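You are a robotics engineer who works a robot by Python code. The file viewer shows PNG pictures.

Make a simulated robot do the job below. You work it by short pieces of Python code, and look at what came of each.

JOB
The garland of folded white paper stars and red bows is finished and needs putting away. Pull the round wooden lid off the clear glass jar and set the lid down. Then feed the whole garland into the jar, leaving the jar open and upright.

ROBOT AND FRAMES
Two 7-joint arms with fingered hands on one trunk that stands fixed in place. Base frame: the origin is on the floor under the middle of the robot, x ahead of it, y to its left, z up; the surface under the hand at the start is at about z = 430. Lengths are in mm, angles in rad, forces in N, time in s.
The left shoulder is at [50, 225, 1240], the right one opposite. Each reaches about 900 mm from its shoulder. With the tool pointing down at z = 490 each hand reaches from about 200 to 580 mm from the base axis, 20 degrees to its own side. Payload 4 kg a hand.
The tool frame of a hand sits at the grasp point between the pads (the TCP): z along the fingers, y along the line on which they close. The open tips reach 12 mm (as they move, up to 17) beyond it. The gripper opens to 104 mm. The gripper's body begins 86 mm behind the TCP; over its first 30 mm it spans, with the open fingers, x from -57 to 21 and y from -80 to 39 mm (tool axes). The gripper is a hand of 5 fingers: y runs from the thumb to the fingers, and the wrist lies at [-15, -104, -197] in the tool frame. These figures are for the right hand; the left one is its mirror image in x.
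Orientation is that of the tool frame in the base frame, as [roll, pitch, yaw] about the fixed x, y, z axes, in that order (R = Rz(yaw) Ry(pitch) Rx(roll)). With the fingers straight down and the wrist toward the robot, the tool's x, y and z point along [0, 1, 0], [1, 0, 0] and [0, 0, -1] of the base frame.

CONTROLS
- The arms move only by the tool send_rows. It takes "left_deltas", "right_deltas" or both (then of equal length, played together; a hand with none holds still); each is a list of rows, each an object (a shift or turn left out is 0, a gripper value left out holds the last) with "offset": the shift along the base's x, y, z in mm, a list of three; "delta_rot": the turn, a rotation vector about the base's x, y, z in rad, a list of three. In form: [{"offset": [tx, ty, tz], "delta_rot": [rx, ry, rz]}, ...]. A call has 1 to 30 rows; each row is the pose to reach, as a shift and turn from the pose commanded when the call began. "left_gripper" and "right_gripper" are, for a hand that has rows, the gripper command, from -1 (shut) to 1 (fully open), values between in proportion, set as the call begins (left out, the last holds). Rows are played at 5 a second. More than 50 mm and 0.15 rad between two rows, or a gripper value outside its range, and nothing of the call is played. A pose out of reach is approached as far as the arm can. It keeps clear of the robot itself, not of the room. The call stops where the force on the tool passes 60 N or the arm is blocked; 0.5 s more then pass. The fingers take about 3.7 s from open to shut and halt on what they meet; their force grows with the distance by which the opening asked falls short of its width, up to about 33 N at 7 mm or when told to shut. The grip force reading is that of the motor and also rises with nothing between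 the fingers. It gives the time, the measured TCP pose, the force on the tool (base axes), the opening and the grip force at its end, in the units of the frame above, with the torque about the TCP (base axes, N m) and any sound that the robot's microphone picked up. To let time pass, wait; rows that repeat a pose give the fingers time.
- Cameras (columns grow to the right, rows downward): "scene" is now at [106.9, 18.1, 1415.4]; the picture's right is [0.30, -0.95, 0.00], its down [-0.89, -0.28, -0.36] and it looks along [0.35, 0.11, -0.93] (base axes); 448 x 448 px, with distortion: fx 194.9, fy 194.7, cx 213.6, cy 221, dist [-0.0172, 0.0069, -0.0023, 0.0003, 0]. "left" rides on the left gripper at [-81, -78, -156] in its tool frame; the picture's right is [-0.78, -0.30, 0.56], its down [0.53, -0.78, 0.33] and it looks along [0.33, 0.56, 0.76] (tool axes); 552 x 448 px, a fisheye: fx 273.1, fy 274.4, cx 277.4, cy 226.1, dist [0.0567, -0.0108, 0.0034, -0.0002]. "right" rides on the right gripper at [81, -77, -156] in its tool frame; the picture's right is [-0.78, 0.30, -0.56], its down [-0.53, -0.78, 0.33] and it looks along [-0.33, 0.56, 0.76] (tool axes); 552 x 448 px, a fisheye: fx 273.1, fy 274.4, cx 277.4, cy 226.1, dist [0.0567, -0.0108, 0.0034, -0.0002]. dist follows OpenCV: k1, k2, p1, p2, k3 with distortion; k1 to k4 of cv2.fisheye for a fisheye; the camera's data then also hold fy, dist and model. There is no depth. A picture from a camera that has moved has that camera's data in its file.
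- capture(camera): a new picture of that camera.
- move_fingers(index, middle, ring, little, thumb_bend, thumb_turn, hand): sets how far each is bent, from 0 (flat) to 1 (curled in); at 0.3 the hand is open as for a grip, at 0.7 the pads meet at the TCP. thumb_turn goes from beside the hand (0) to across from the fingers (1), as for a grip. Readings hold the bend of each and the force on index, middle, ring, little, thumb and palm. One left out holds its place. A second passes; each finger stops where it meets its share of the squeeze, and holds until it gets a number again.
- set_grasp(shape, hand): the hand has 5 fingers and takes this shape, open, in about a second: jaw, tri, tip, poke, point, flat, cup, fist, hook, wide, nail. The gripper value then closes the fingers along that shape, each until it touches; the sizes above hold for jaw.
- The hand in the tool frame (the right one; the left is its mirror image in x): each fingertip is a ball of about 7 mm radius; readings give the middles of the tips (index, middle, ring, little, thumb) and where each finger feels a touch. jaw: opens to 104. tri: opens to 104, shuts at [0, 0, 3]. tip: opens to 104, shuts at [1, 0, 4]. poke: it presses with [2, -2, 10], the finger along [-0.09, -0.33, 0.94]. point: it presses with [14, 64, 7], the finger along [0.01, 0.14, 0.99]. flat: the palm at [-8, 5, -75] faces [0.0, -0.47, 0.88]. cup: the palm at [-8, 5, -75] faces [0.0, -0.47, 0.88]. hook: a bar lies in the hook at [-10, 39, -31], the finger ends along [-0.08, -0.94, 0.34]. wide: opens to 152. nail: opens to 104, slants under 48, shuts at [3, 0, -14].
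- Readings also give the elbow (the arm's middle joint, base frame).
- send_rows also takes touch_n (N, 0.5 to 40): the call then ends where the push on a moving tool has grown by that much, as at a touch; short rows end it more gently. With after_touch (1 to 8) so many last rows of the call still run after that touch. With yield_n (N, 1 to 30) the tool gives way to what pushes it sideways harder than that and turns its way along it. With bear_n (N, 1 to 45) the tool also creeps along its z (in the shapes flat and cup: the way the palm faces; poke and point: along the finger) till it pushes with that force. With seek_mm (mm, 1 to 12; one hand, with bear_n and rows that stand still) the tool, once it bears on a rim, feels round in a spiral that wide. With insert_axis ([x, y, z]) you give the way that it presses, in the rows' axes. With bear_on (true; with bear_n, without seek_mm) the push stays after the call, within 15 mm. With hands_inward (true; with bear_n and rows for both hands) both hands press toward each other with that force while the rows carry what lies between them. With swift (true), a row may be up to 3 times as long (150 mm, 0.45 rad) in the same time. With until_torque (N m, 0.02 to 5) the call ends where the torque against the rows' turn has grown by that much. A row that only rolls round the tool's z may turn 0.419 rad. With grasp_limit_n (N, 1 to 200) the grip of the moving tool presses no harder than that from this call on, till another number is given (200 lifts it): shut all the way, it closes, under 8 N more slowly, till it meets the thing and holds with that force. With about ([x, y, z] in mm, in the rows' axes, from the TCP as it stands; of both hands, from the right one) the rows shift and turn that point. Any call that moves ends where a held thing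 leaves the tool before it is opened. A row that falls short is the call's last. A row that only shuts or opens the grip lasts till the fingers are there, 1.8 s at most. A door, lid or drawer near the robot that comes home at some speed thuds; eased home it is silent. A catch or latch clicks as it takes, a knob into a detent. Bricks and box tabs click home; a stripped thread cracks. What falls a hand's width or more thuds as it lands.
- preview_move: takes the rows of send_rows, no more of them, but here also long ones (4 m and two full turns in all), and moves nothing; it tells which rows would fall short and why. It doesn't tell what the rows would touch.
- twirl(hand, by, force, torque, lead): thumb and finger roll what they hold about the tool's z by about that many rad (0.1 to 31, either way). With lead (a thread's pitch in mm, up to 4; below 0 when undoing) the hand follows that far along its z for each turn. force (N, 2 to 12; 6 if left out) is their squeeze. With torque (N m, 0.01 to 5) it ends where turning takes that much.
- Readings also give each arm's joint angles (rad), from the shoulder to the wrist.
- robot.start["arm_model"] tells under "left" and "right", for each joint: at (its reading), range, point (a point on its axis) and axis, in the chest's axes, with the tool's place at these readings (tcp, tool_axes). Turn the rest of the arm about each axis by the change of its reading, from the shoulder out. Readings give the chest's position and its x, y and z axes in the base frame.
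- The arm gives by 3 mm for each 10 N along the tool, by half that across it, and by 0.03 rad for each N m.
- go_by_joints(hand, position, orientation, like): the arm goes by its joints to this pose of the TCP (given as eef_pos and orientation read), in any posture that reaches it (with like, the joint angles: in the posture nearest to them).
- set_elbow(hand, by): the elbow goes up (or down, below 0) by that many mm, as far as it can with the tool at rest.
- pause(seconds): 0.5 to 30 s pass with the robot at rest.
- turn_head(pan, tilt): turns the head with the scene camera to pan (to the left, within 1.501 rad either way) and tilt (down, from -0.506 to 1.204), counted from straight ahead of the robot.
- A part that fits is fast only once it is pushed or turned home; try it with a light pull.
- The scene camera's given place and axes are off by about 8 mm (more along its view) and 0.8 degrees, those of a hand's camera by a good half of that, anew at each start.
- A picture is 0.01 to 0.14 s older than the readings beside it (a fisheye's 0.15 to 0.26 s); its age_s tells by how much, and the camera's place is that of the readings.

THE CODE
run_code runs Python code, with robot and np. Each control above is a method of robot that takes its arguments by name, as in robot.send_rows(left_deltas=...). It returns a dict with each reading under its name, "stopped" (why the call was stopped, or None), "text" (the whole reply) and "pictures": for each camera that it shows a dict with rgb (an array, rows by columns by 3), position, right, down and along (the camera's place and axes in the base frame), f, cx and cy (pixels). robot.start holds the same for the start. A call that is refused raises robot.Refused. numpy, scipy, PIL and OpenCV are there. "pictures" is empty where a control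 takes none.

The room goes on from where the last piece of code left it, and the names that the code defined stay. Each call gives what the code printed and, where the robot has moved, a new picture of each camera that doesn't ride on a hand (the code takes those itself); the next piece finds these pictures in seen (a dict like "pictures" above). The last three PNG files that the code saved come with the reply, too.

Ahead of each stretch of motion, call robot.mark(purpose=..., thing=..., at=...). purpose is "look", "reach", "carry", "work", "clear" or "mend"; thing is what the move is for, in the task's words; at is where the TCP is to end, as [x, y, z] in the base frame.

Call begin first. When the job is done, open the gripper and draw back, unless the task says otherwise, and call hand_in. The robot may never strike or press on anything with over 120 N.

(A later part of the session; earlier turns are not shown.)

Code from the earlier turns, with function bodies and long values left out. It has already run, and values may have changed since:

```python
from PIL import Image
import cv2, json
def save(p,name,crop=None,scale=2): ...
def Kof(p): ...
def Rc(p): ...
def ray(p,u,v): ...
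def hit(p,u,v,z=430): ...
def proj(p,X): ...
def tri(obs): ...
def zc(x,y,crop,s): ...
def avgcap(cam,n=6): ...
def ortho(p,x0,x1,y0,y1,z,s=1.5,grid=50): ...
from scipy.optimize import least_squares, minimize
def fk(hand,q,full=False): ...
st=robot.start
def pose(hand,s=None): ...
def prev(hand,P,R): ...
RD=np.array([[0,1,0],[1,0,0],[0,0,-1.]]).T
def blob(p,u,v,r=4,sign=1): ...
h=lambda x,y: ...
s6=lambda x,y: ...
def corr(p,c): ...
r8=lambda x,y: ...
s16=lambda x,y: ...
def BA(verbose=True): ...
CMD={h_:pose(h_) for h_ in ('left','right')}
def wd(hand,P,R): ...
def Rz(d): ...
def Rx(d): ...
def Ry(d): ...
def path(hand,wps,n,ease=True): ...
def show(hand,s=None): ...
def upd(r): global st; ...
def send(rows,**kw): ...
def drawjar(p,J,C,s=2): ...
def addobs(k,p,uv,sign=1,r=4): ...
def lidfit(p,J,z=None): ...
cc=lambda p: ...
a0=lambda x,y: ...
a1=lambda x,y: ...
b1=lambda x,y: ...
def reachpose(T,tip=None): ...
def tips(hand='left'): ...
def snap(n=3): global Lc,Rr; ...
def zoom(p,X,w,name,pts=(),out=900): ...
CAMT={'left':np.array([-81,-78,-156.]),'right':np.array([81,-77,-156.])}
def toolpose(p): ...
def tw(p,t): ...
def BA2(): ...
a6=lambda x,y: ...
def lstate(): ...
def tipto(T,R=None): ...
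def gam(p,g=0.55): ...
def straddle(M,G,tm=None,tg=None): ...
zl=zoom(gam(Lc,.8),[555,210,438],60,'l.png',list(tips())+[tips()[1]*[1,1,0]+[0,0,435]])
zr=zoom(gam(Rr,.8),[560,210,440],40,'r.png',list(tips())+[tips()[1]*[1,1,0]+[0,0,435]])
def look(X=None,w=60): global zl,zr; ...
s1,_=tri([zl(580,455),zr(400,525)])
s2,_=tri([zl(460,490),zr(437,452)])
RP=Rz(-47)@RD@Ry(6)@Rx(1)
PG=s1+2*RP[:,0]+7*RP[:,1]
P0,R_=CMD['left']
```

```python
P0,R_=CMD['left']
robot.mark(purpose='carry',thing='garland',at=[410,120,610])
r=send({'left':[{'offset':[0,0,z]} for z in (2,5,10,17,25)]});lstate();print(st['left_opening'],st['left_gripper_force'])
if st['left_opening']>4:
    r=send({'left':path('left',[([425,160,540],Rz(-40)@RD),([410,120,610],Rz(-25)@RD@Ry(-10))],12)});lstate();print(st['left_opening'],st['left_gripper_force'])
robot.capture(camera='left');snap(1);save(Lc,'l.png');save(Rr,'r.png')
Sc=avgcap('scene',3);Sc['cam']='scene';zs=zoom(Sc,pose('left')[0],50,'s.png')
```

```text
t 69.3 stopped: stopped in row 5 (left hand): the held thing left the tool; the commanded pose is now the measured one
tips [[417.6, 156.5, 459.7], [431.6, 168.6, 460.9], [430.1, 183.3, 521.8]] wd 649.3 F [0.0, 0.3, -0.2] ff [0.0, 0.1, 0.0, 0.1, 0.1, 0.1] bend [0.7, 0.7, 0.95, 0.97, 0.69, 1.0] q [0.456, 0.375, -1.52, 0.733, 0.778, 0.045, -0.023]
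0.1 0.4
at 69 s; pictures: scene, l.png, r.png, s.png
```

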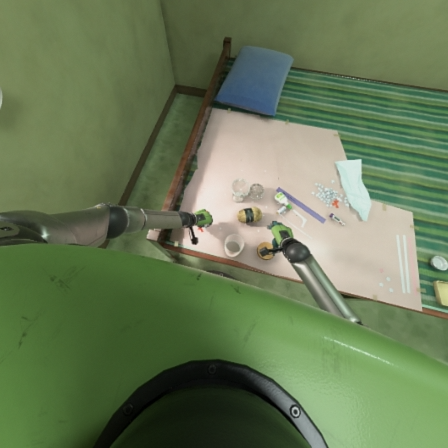

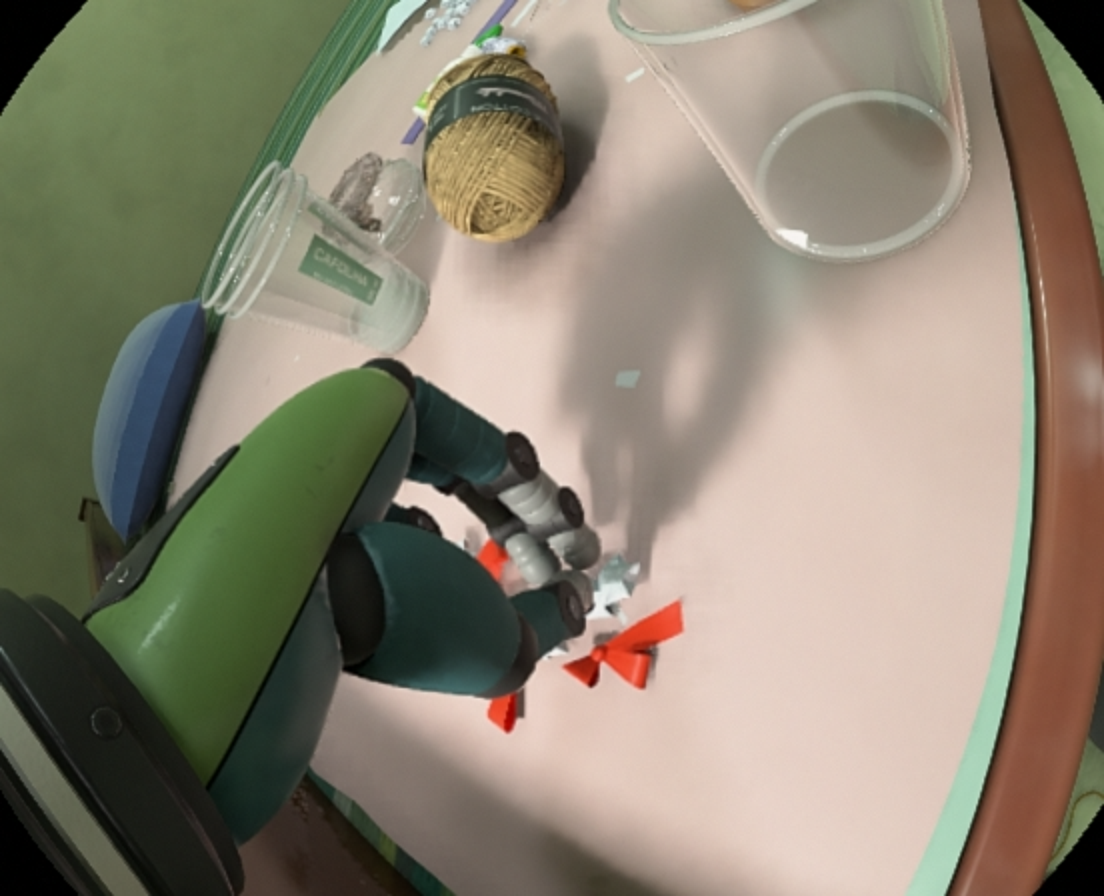

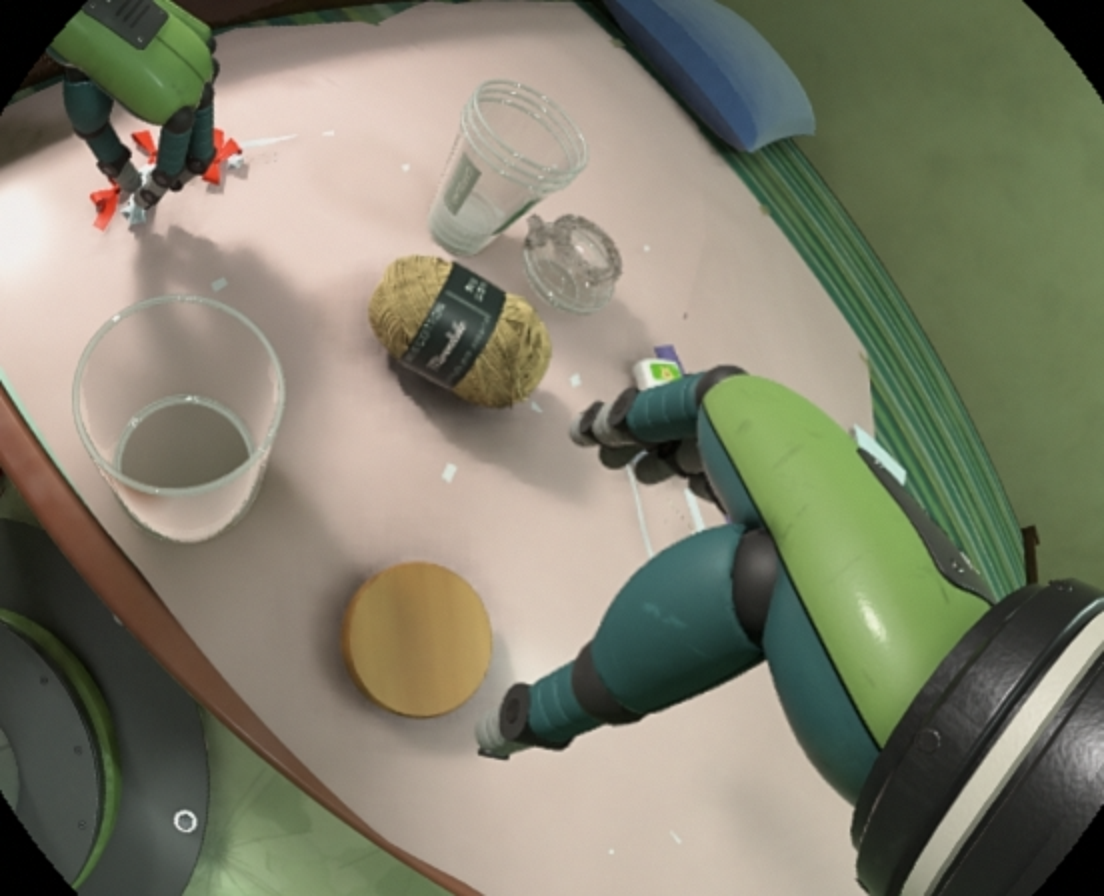

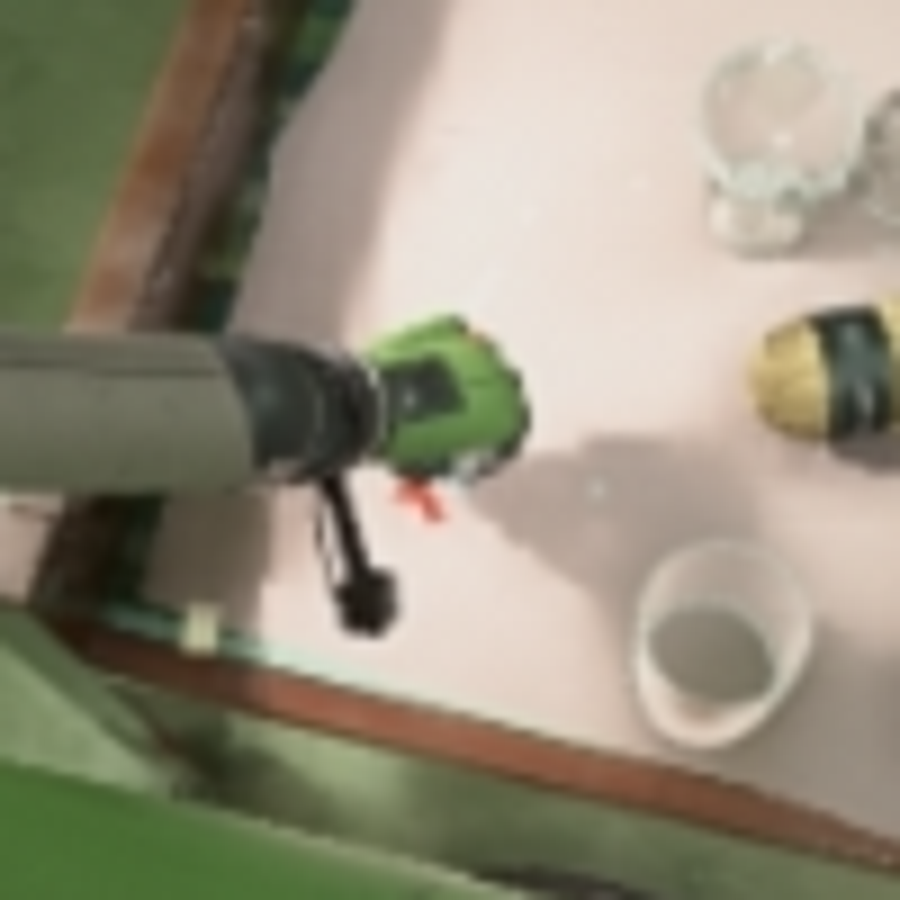

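```python
robot.mark(purpose='mend',thing='garland',at=[417,165,445])
r=upd(robot.set_grasp(hand='left',shape='nail'));print(st['left_fingertips'],st['left_opening'])
robot.capture(camera='left');look(np.array([420,170,436]),w=70)
Image.fromarray(np.hstack([ortho(cc(Lc),370,470,130,230,435.5,6,10),ortho(cc(Rr),370,470,130,230,435.5,6,10)])).save('s.png')
```

```text
[[-1.5, 55.5, 3.8], [9.1, -4.6, -45.9], [24.4, -7.0, -54.9], [37.0, -7.8, -61.3], [-0.4, -56.9, 2.0]] 94.6
at 72 s; pictures: scene, l.png, r.png, s.png
```

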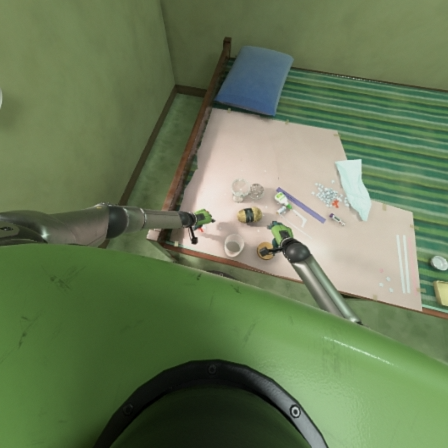

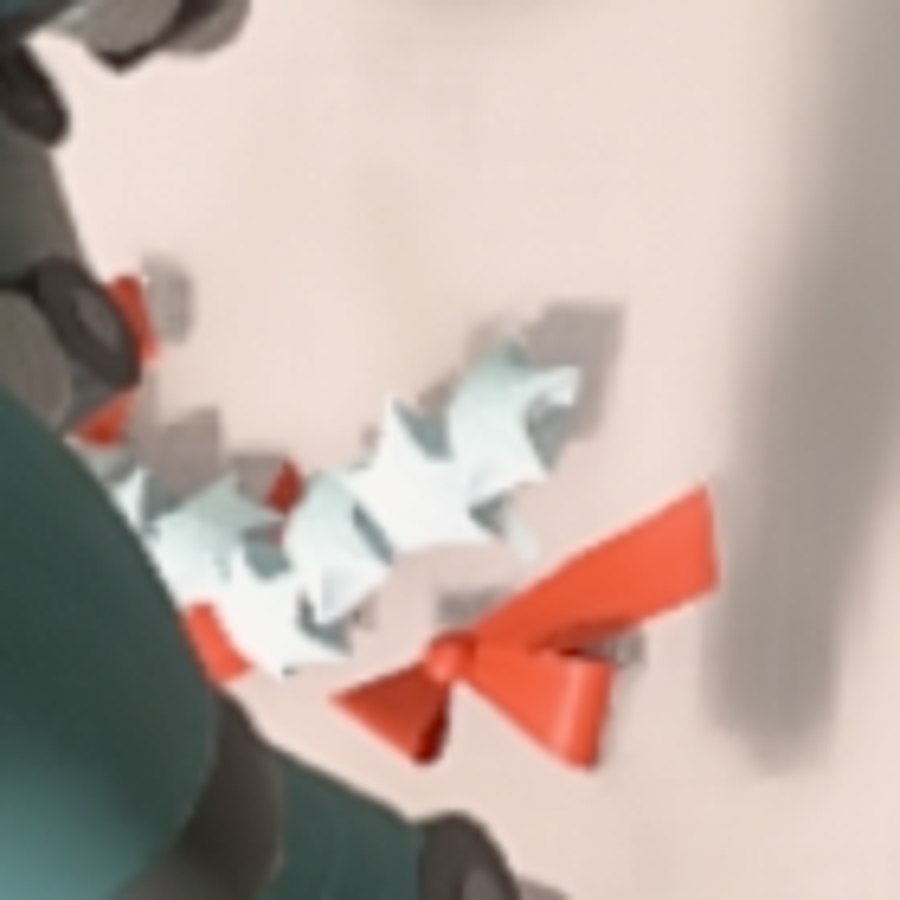

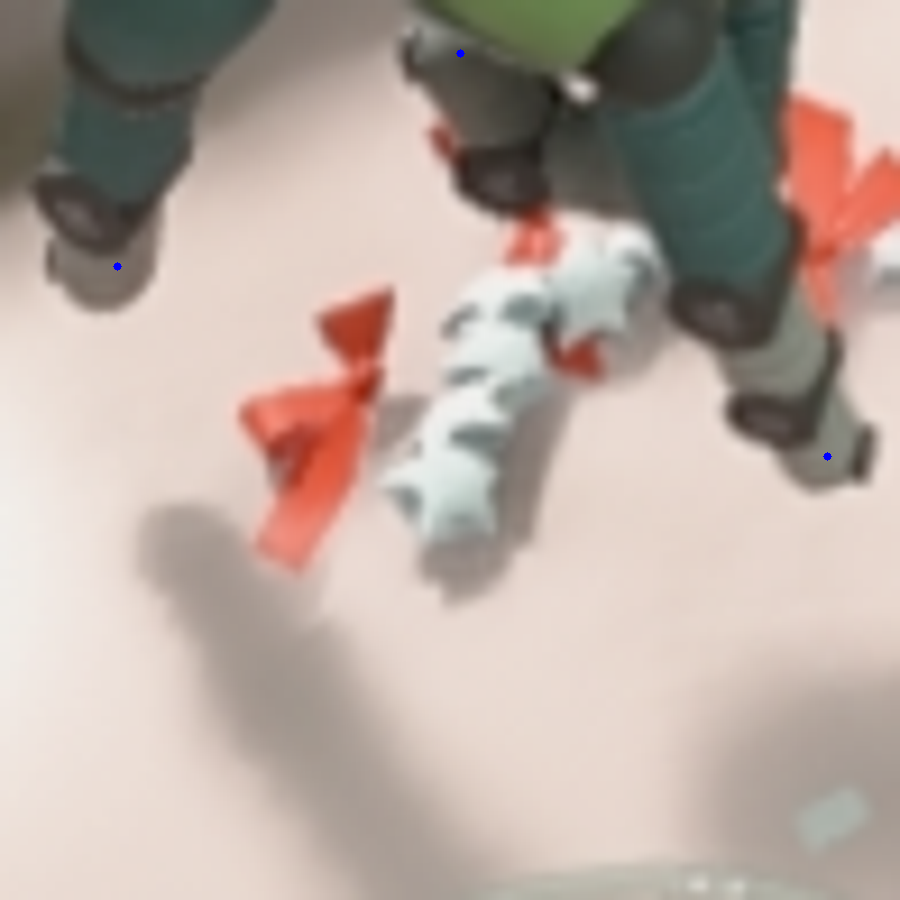

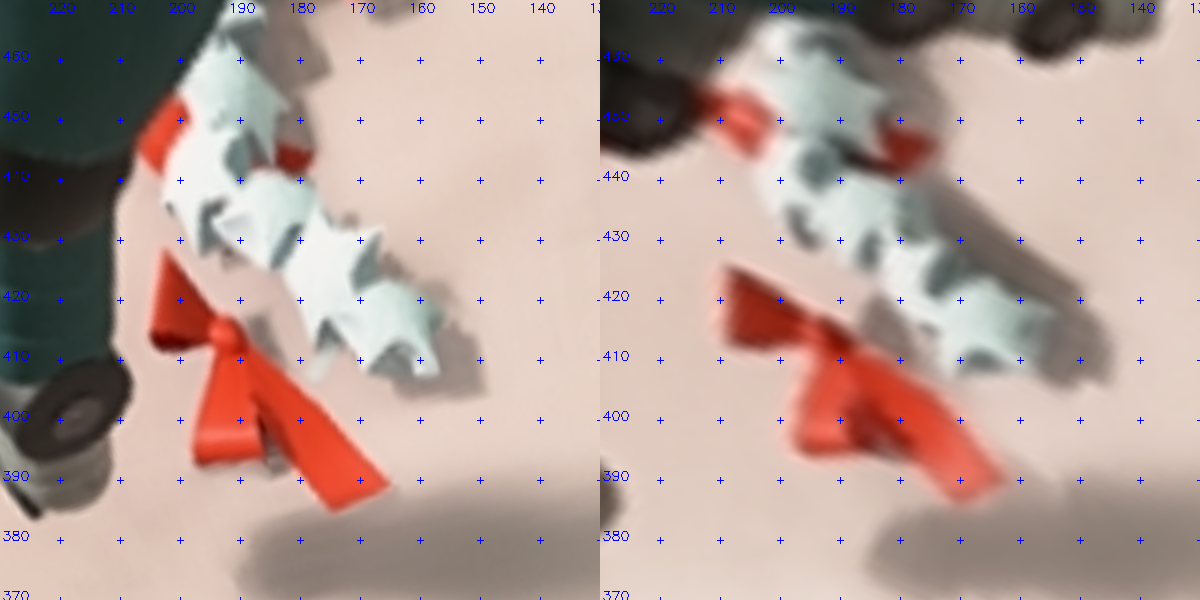

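```python
RP=Rz(-41)@RD@Ry(11)
ST=np.array([416.3,165.8,436.])
PG=ST+[0,0,3]-RP@[-2,-2,-10];print(PG,wd('left',PG,RP))
robot.mark(purpose='mend',thing='garland',at=PG.tolist())
r=send({'left':path('left',[(PG+[0,0,22],RP)],10)},left_gripper=-0.6);lstate();print(st['left_fingertips'],st['left_opening'],tips())
robot.capture(camera='left');look(np.array([418,167,440]),w=60)
```

```text
[420.35 167.41 429.57] 673.3866671606289
t 74.4 stopped: None
tips [[429.2, 152.2, 464.7], [416.8, 170.1, 499.3], [423.8, 182.3, 510.4]] wd 653.2 F [0.5, -0.3, 0.4] ff [0.2, 0.1, 0.0, 0.0, 0.0, 0.0] bend [0.72, 0.93, 0.95, 0.96, 0.5, 1.0] q [0.237, 0.265, -0.929, 0.696, 0.522, -0.04, -0.283]
[[-3.1, 16.9, -13.8], [8.7, -4.2, -46.7], [24.4, -7.0, -54.9], [35.7, -7.6, -62.0], [-2.2, -17.8, -14.6]] 20.9 [[429.17 152.19 464.75]
 [416.82 170.07 499.3 ]
 [423.84 182.33 510.35]
 [429.82 190.04 519.48]
 [403.56 175.61 465.72]]
at 74 s; pictures: scene, l.png, r.png
```

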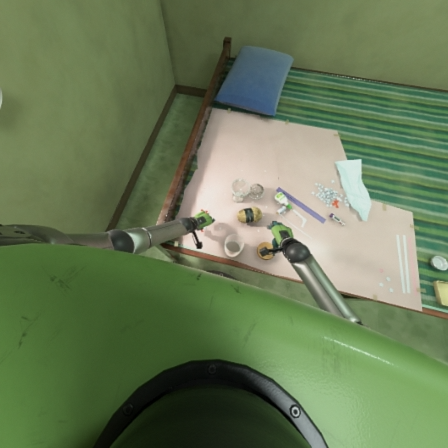

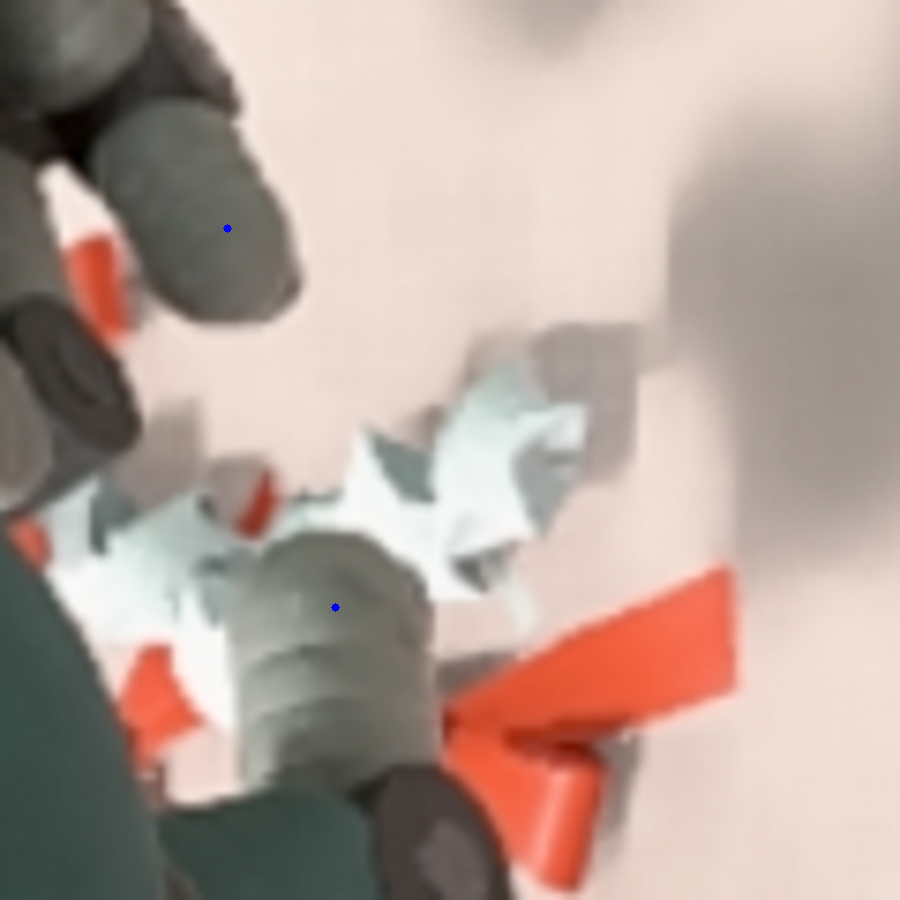

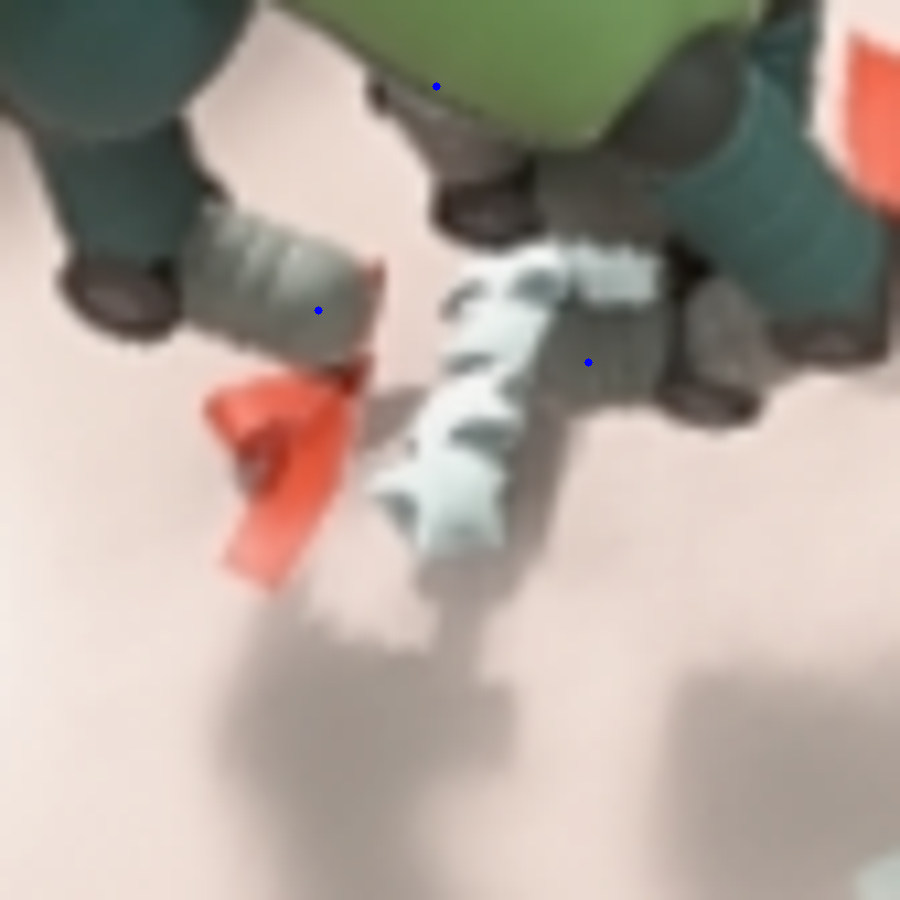

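```python
robot.mark(purpose='mend',thing='garland',at=(CMD['left'][0]+[1.5,1,-27]).tolist())
r=send({'left':[{'offset':[1.5,1,-z]} for z in (5,10,15,19,22,24,26,27.5,29)]},touch_n=2.5);lstate();print(st['left_fingertips'],st['left_opening'],tips()[[0,4]])
robot.capture(camera='left');look(np.array([418,167,440]),w=60)
```

```text
t 76.3 stopped: stopped in row 7 (left hand): the force on the tool changed by as much as was asked; the commanded pose now lies on the row's line, as far along as the tool got
tips [[432.5, 153.2, 442.8], [418.8, 171.6, 476.4], [425.8, 183.9, 487.5]] wd 674.6 F [-0.1, 0.6, 0.6] ff [0.0, 0.1, 0.1, 0.0, 0.0, 0.1] bend [0.72, 0.93, 0.95, 0.96, 0.5, 1.0] q [0.363, 0.173, -1.239, 0.394, 0.611, 0.143, -0.094]
[[-2.5, 18.4, -14.7], [8.7, -4.2, -46.7], [24.4, -7.0, -54.9], [35.7, -7.6, -62.0], [-2.1, -19.1, -15.3]] 21.3 [[432.52 153.19 442.78]
 [404.47 178.07 443.58]]
at 76 s; pictures: scene, l.png, r.png
```

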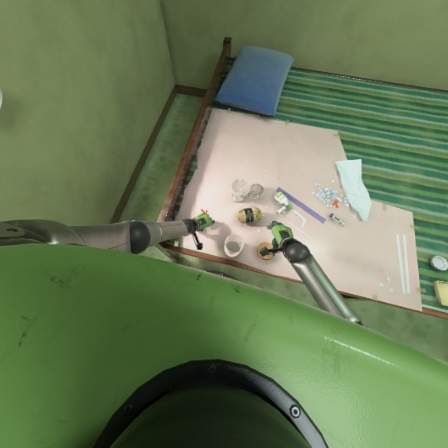

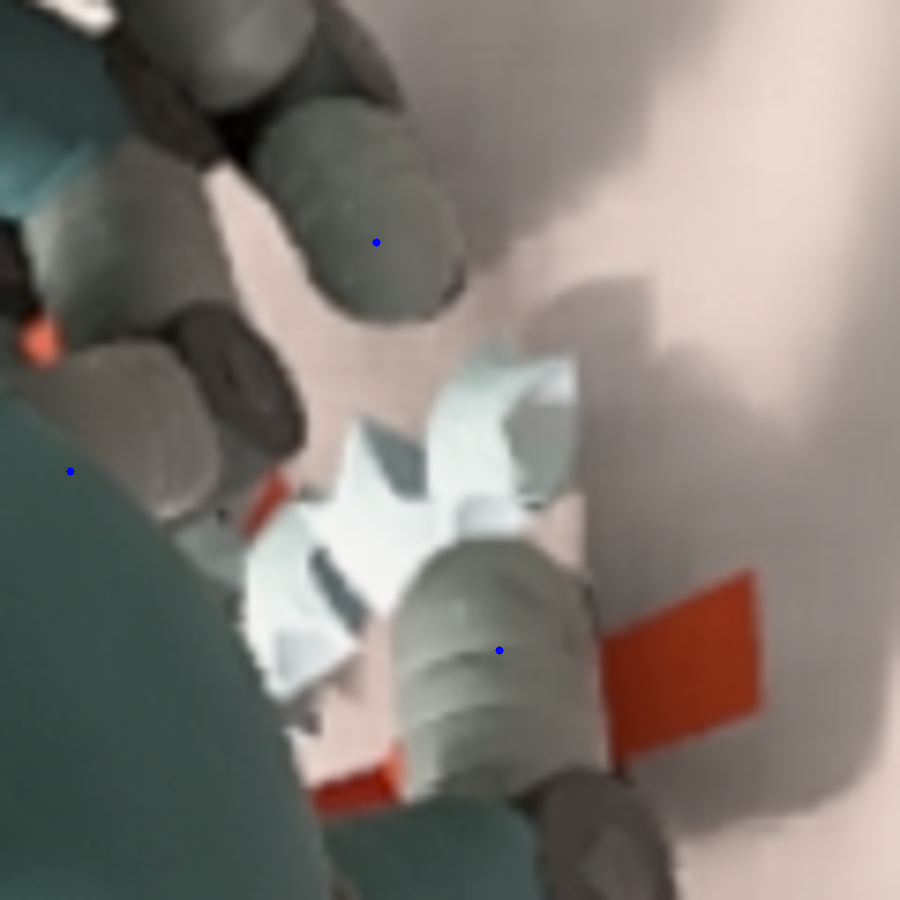

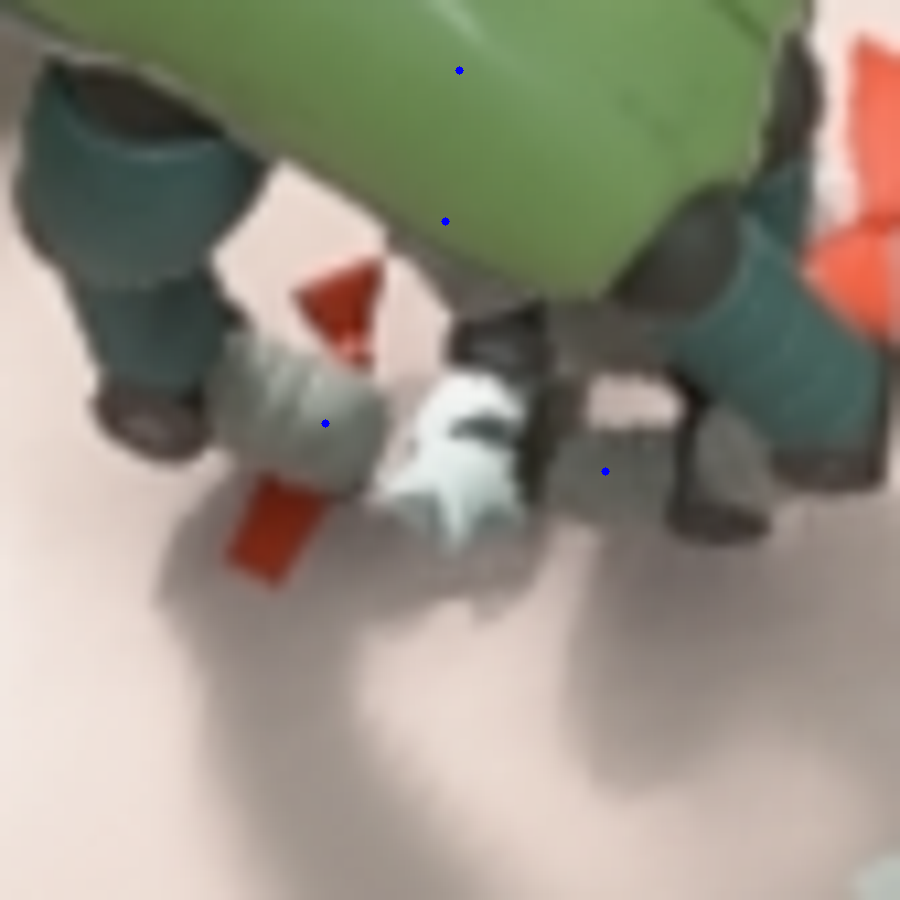

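```python
P0,R_=CMD['left'];th=np.array(st['left_fingertips'][4]);R2_=R_@Rx(5);P2=P0+R_@th-R2_@th+1.5*R_[:,1]+[0,0,-0.5]
robot.mark(purpose='mend',thing='garland',at=P2.tolist())
rows=path('left',[(P2,R2_)],3);rows+=[rows[-1]]*2
r=send({'left':rows},bear_n=3);lstate();print(tips()[[0,4]])
r=send({'left':[{'offset':[0,0,0]}]*8},left_gripper=-1,grasp_limit_n=5,bear_n=3);lstate();print(st['left_fingertips'],st['left_opening'],st['left_gripper_force'],tips()[[0,4]])
robot.capture(camera='left');look(np.array([418,167,440]),w=60)
```

```text
t 77.8 stopped: None
tips [[432.8, 152.6, 436.2], [422.6, 168.2, 472.3], [430.0, 180.0, 483.6]] wd 677.0 F [-1.5, -1.2, 6.2] ff [3.1, 0.1, 0.0, 0.0, 2.7, 0.0] bend [0.72, 0.93, 0.95, 0.96, 0.5, 1.0] q [0.387, 0.136, -1.237, 0.354, 0.62, 0.056, -0.103]
touch [[435.6, 149.3, 429.7], None, None, None, [403.0, 180.0, 434.4]]
[[432.76 152.6  436.23]
 [406.28 176.05 440.68]]
t 80.4 stopped: None
tips [[428.9, 156.9, 437.6], [422.7, 166.3, 485.3], [430.4, 178.0, 494.1]] wd 674.7 F [-0.5, 0.7, 0.8] ff [5.7, 0.0, 0.1, 0.1, 5.6, 0.1] bend [0.74, 1.0, 1.0, 1.0, 0.5, 1.0] q [0.368, 0.154, -1.162, 0.4, 0.599, 0.028, -0.154]
touch [[424.4, 160.5, 433.6], None, None, None, [411.8, 171.9, 439.5]]
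[[-3.0, 12.3, -12.8], [9.2, -2.4, -57.9], [24.5, -4.8, -63.7], [35.5, -6.9, -68.5], [-2.6, -14.8, -15.4]] 10.4 4.8 [[428.92 156.9  437.61]
 [408.38 174.1  442.48]]
at 81 s; pictures: scene, l.png, r.png
```

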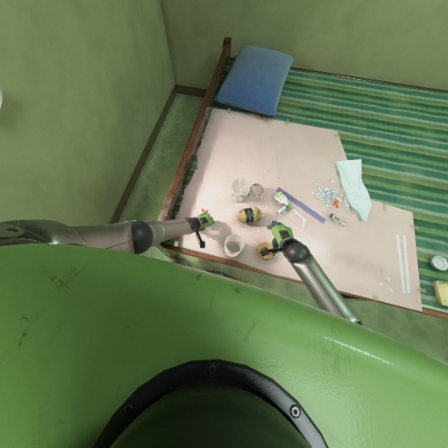

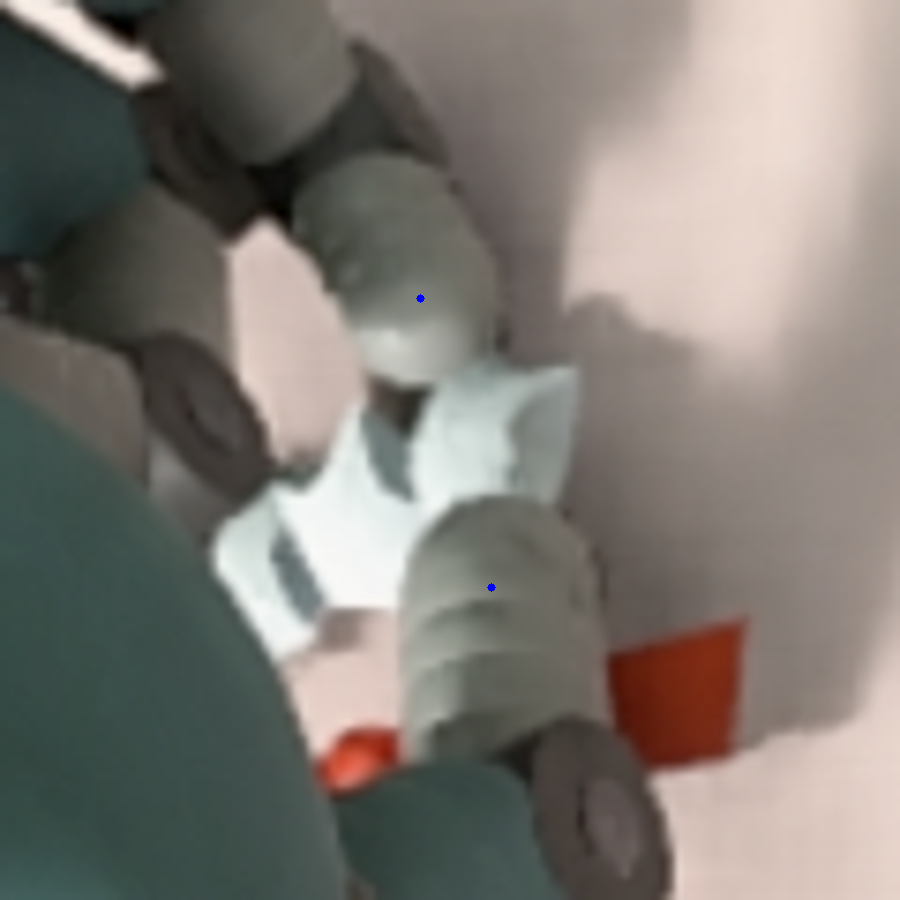

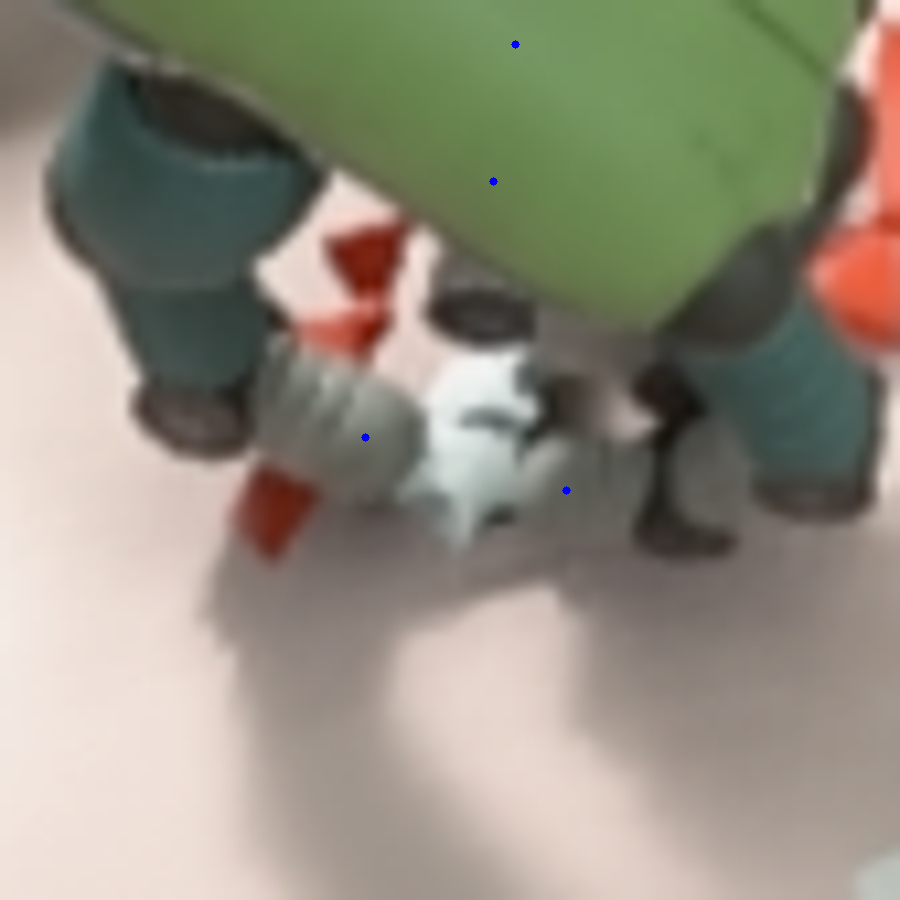

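```python
robot.mark(purpose='carry',thing='garland',at=[405,115,595])
r=send({'left':[{'offset':[0,0,z]} for z in (4,10,18,26,34,42)]});lstate();print(st['left_opening'],st['left_gripper_force'])
if st['left_opening']>4 and not r['stopped']:
    r=send({'left':path('left',[([425,158,535],Rz(-38)@RD@Ry(5)@Rx(3)),([405,115,595],Rz(-25)@RD@Ry(-8))],12)});lstate();print(st['left_opening'],st['left_gripper_force'])
robot.capture(camera='left');snap(1);save(Lc,'l.png');save(Rr,'r.png')
Sc=avgcap('scene',3);Sc['cam']='scene';zs=zoom(Sc,pose('left')[0],50,'s.png')
```

```text
t 82.1 stopped: None
tips [[426.4, 157.0, 480.0], [423.2, 166.0, 527.5], [430.9, 177.7, 536.3]] wd 637.1 F [-1.3, 0.1, -0.3] ff [4.6, 0.0, 0.0, 0.1, 4.5, 0.0] bend [0.75, 1.0, 1.0, 1.0, 0.5, 1.0] q [0.185, 0.265, -0.773, 0.843, 0.346, -0.25, -0.237]
touch [[422.8, 161.7, 475.8], None, None, None, [411.4, 169.3, 475.8]]
6.3 4.5
t 85.1 stopped: None
tips [[412.5, 108.4, 608.7], [409.8, 131.5, 651.2], [414.3, 147.0, 654.8]] wd 530.9 F [0.4, 0.4, 0.5] ff [4.7, 0.0, 0.1, 0.0, 4.5, 0.1] bend [0.75, 1.0, 1.0, 1.0, 0.5, 1.0] q [-0.026, 0.375, -0.578, 1.47, 0.419, -0.597, 0.063]
touch [[407.3, 110.4, 603.5], None, None, None, [394.7, 114.7, 602.8]]
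6.3 4.9
at 85 s; pictures: scene, l.png, r.png, s.png
```

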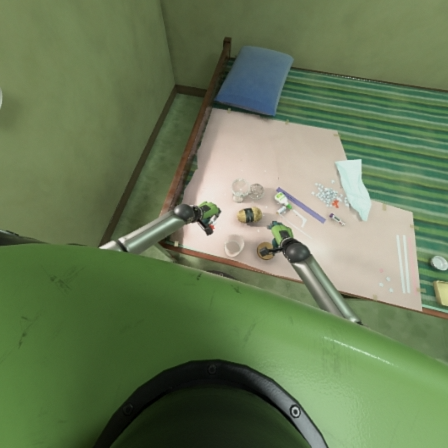

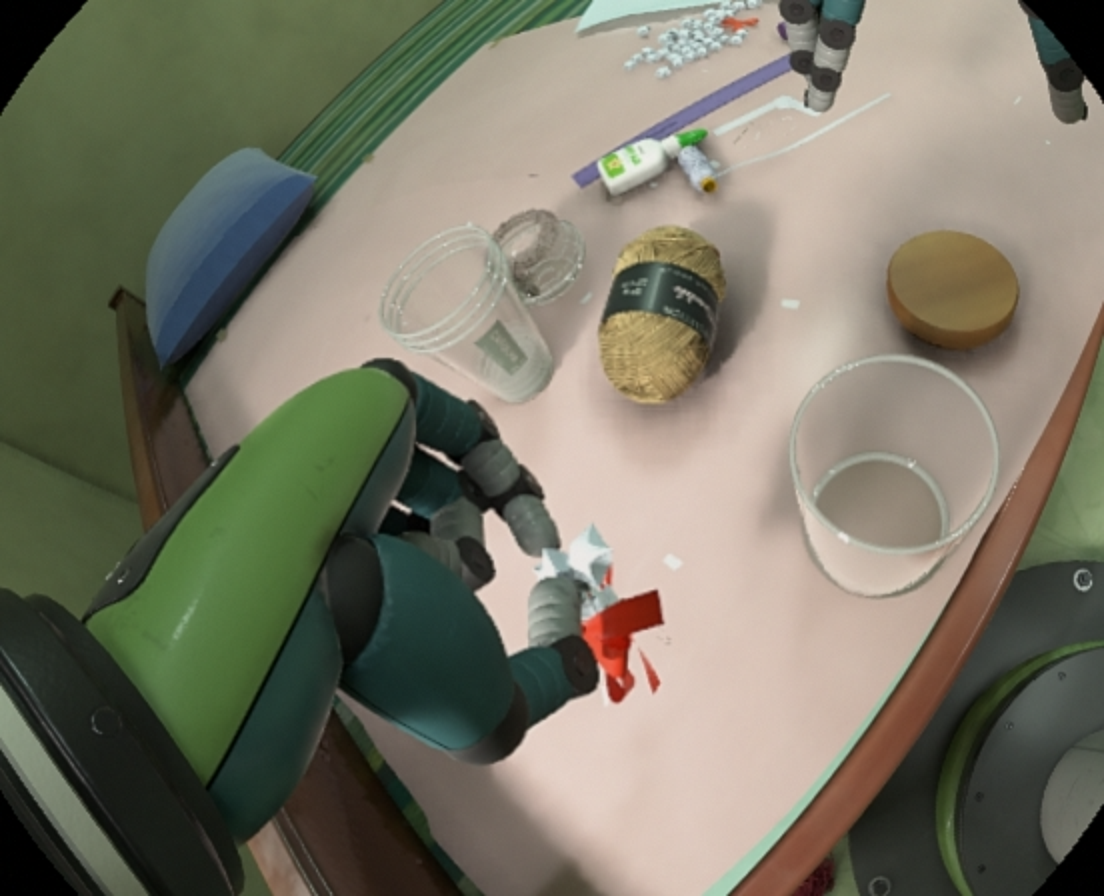

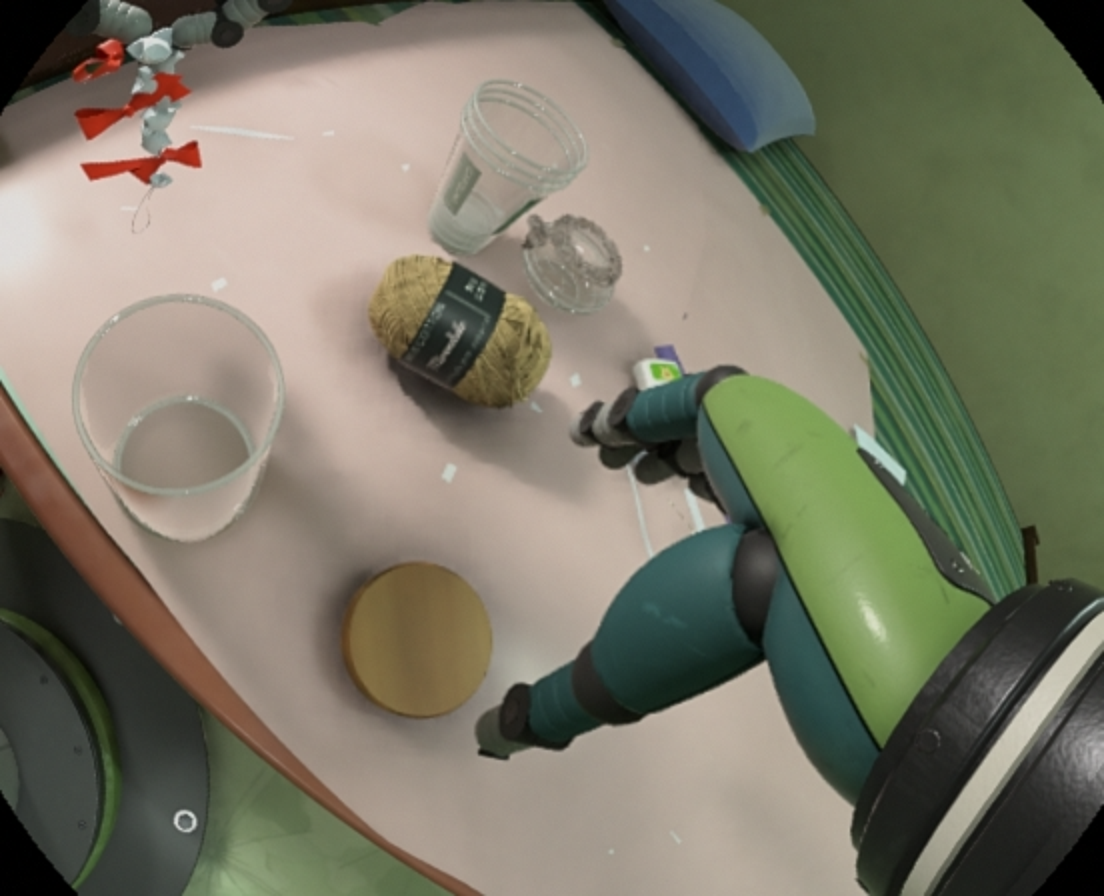

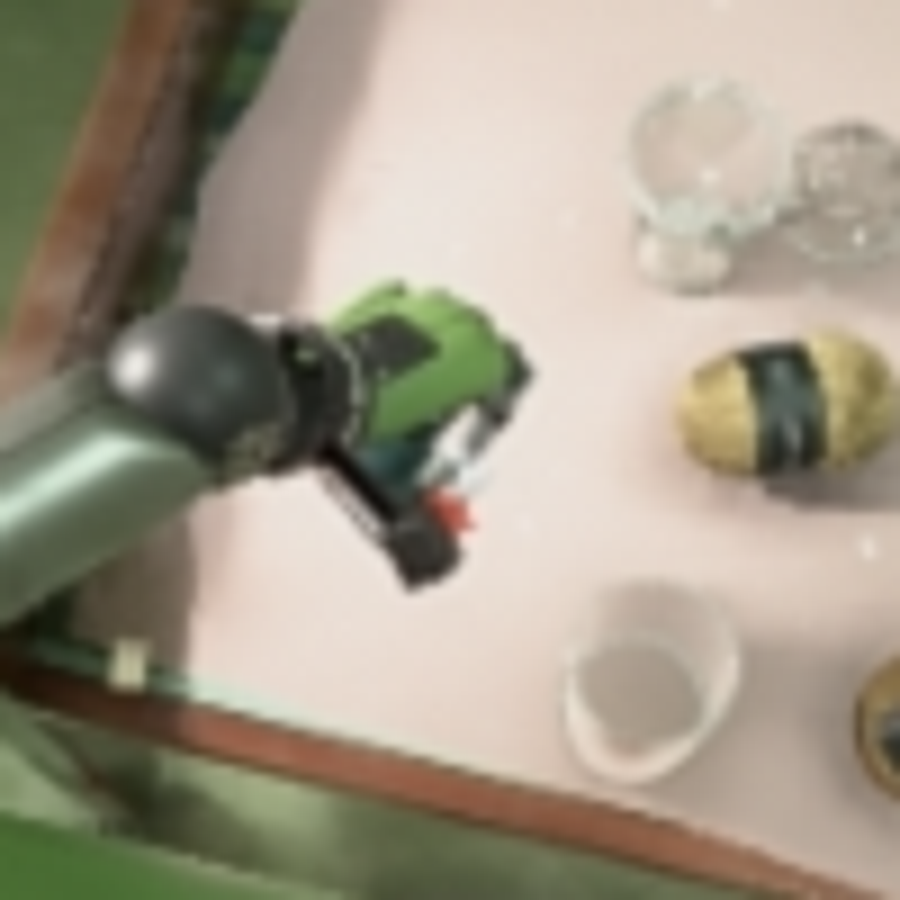

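```python
zl=zoom(Lc,[395,118,560],60,'l.png');zr=zoom(Rr,[395,118,540],60,'r.png')
rimL=[h(*a) for a in [(793,455),(808,398),(850,364),(895,357),(945,373),(985,420),(997,462),(982,510),(940,543),(890,552),(843,537),(808,502)]]
rimR=[h(*a) for a in [(76,395),(92,343),(135,307),(185,297),(235,311),(272,352),(282,400),(268,445),(228,480),(175,492),(125,480),(90,447)]]
def rimfit(l):
    def f(x): return [np.hypot(*(hit(cc(p),*uv,x[2])[:2]-x[:2]))-x[3] for p,u in l for uv in u]
    s=least_squares(f,[355,-4,534,43]);return s.x,abs(s.fun).max()
RIM,e=rimfit([(Lc,rimL),(Rr,rimR)]);print(RIM,e)
def hitplane(p,u,v,P,n):
    o,d=ray(p,u,v);return o+d*((P-o)@n)/(d@n)
GP=np.array([401,118,603.]);nn=Rz(-25)@[0,1,0]
for n,a in {'loopend':(140,232),'laststar':(160,180),'tailL':(86,172),'loopL':(200,155),'loopM':(82,125),'tailM':(188,90),'bowR':(76,75),'mid':(156,125)}.items(): print(n,hitplane(cc(Rr),*h(*a),GP,nn))
```

```text
[354.74  -5.05 530.35  43.96] 1.8176703840815378
loopend [398.28 119.27 472.52]
laststar [408.74 114.39 514.37]
tailL [372.95 131.08 523.61]
loopL [427.37 105.7  531.9 ]
loopM [372.75 131.17 554.52]
tailM [418.1  110.02 573.88]
bowR [371.12 131.93 583.25]
mid [405.58 115.86 552.58]
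at 85 s; pictures: l.png, r.png
```

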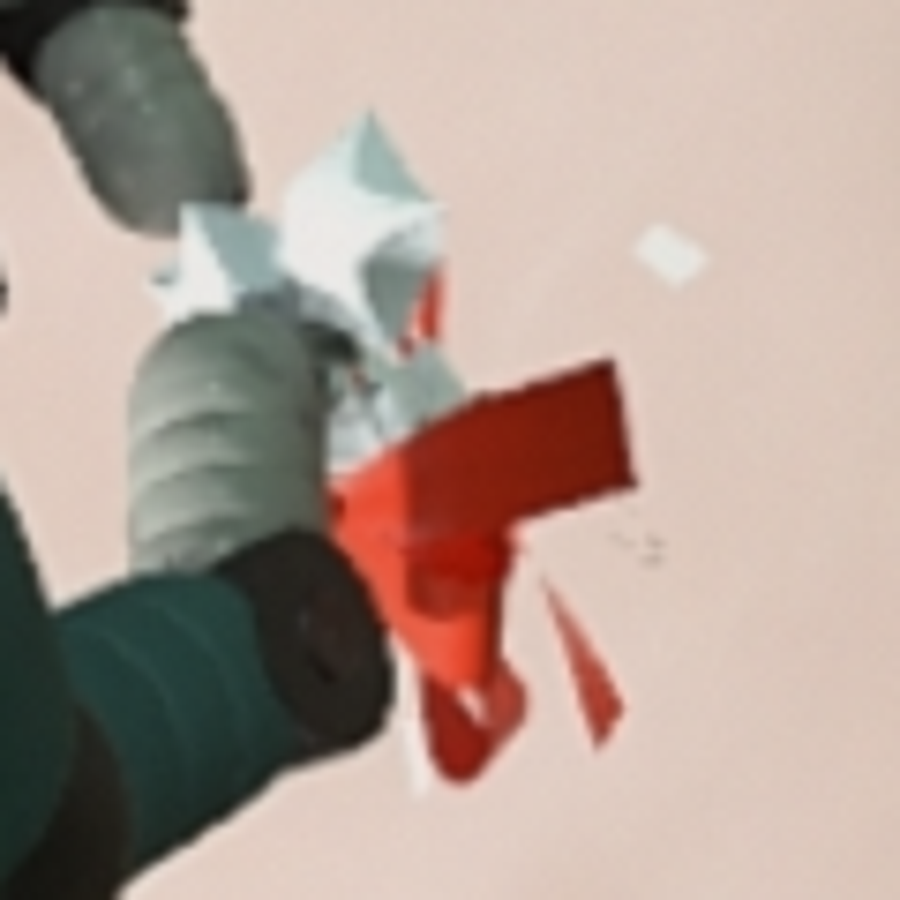

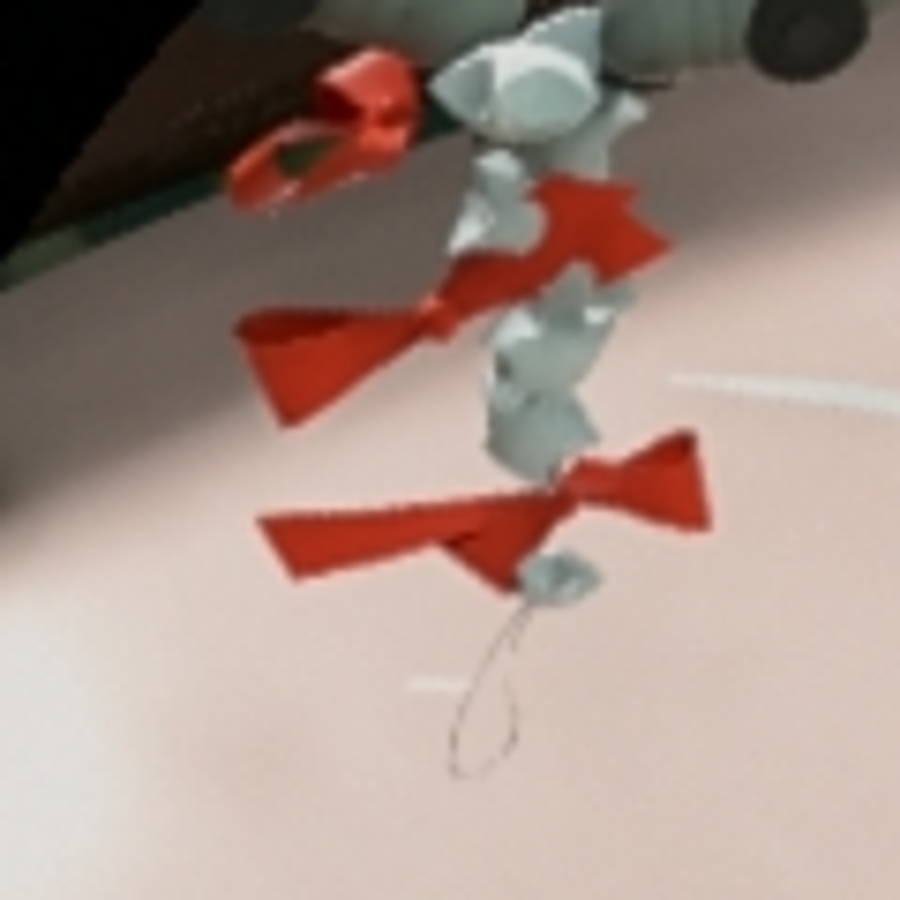

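```python
pts={}
for n,a,b in (('loop',(655,552),(465,772)),('tailL',(610,728),(278,547)),('loopM',(480,740),(262,375)),('loopL',(430,290),(700,480)),('tailR',(622,425),(350,80)),('s1',(365,230),(535,90))):
    X,e=tri([zl(*a),zr(*b)]);pts[n]=X;print(n,X,e[0])
(cx,cy),rad=cv2.minEnclosingCircle(np.array([p[:2] for p in pts.values()],np.float32));print(cx,cy,rad)
P0,R_=CMD['left'];Pm=pose('left')[0]
off=np.array([cx,cy])-Pm[:2];print(off)
PJ=np.r_[RIM[:2]-off,675.]
rows={'left':path('left',[([392,92,662],R_),([372,40,678],R_),(PJ,R_)],14)}
t=robot.preview_move(left_deltas=rows['left'])['text'];print(t,PJ+R_@CAMT['left'],Rr['position'])
```

```text
loop [396.91 121.17 472.36] 0.6467273077351381
tailL [374.11 134.22 520.89] 0.2742469864816845
loopM [376.34 139.82 546.93] 1.160001668142161
loopL [426.87 110.46 527.53] 2.329149832258962
tailR [369.77 100.99 614.38] 3.5591840902070944
s1 [395.93 104.14 605.62] 0.012553895604467053
396.54779052734375 116.43128204345703 30.90625
[-8.35  1.43]
every row is in reach
left fingertips at the last pose, as now bent (base frame): [[370.0, -13.0, 688.0], [368.0, 9.0, 730.0], [373.0, 26.0, 735.0], [377.0, 37.0, 738.0], [351.0, -1.0, 690.0]] [267.67 -26.54 840.75] [ 297.5 -102.1  754.1]
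at 85 s; pictures: scene
```

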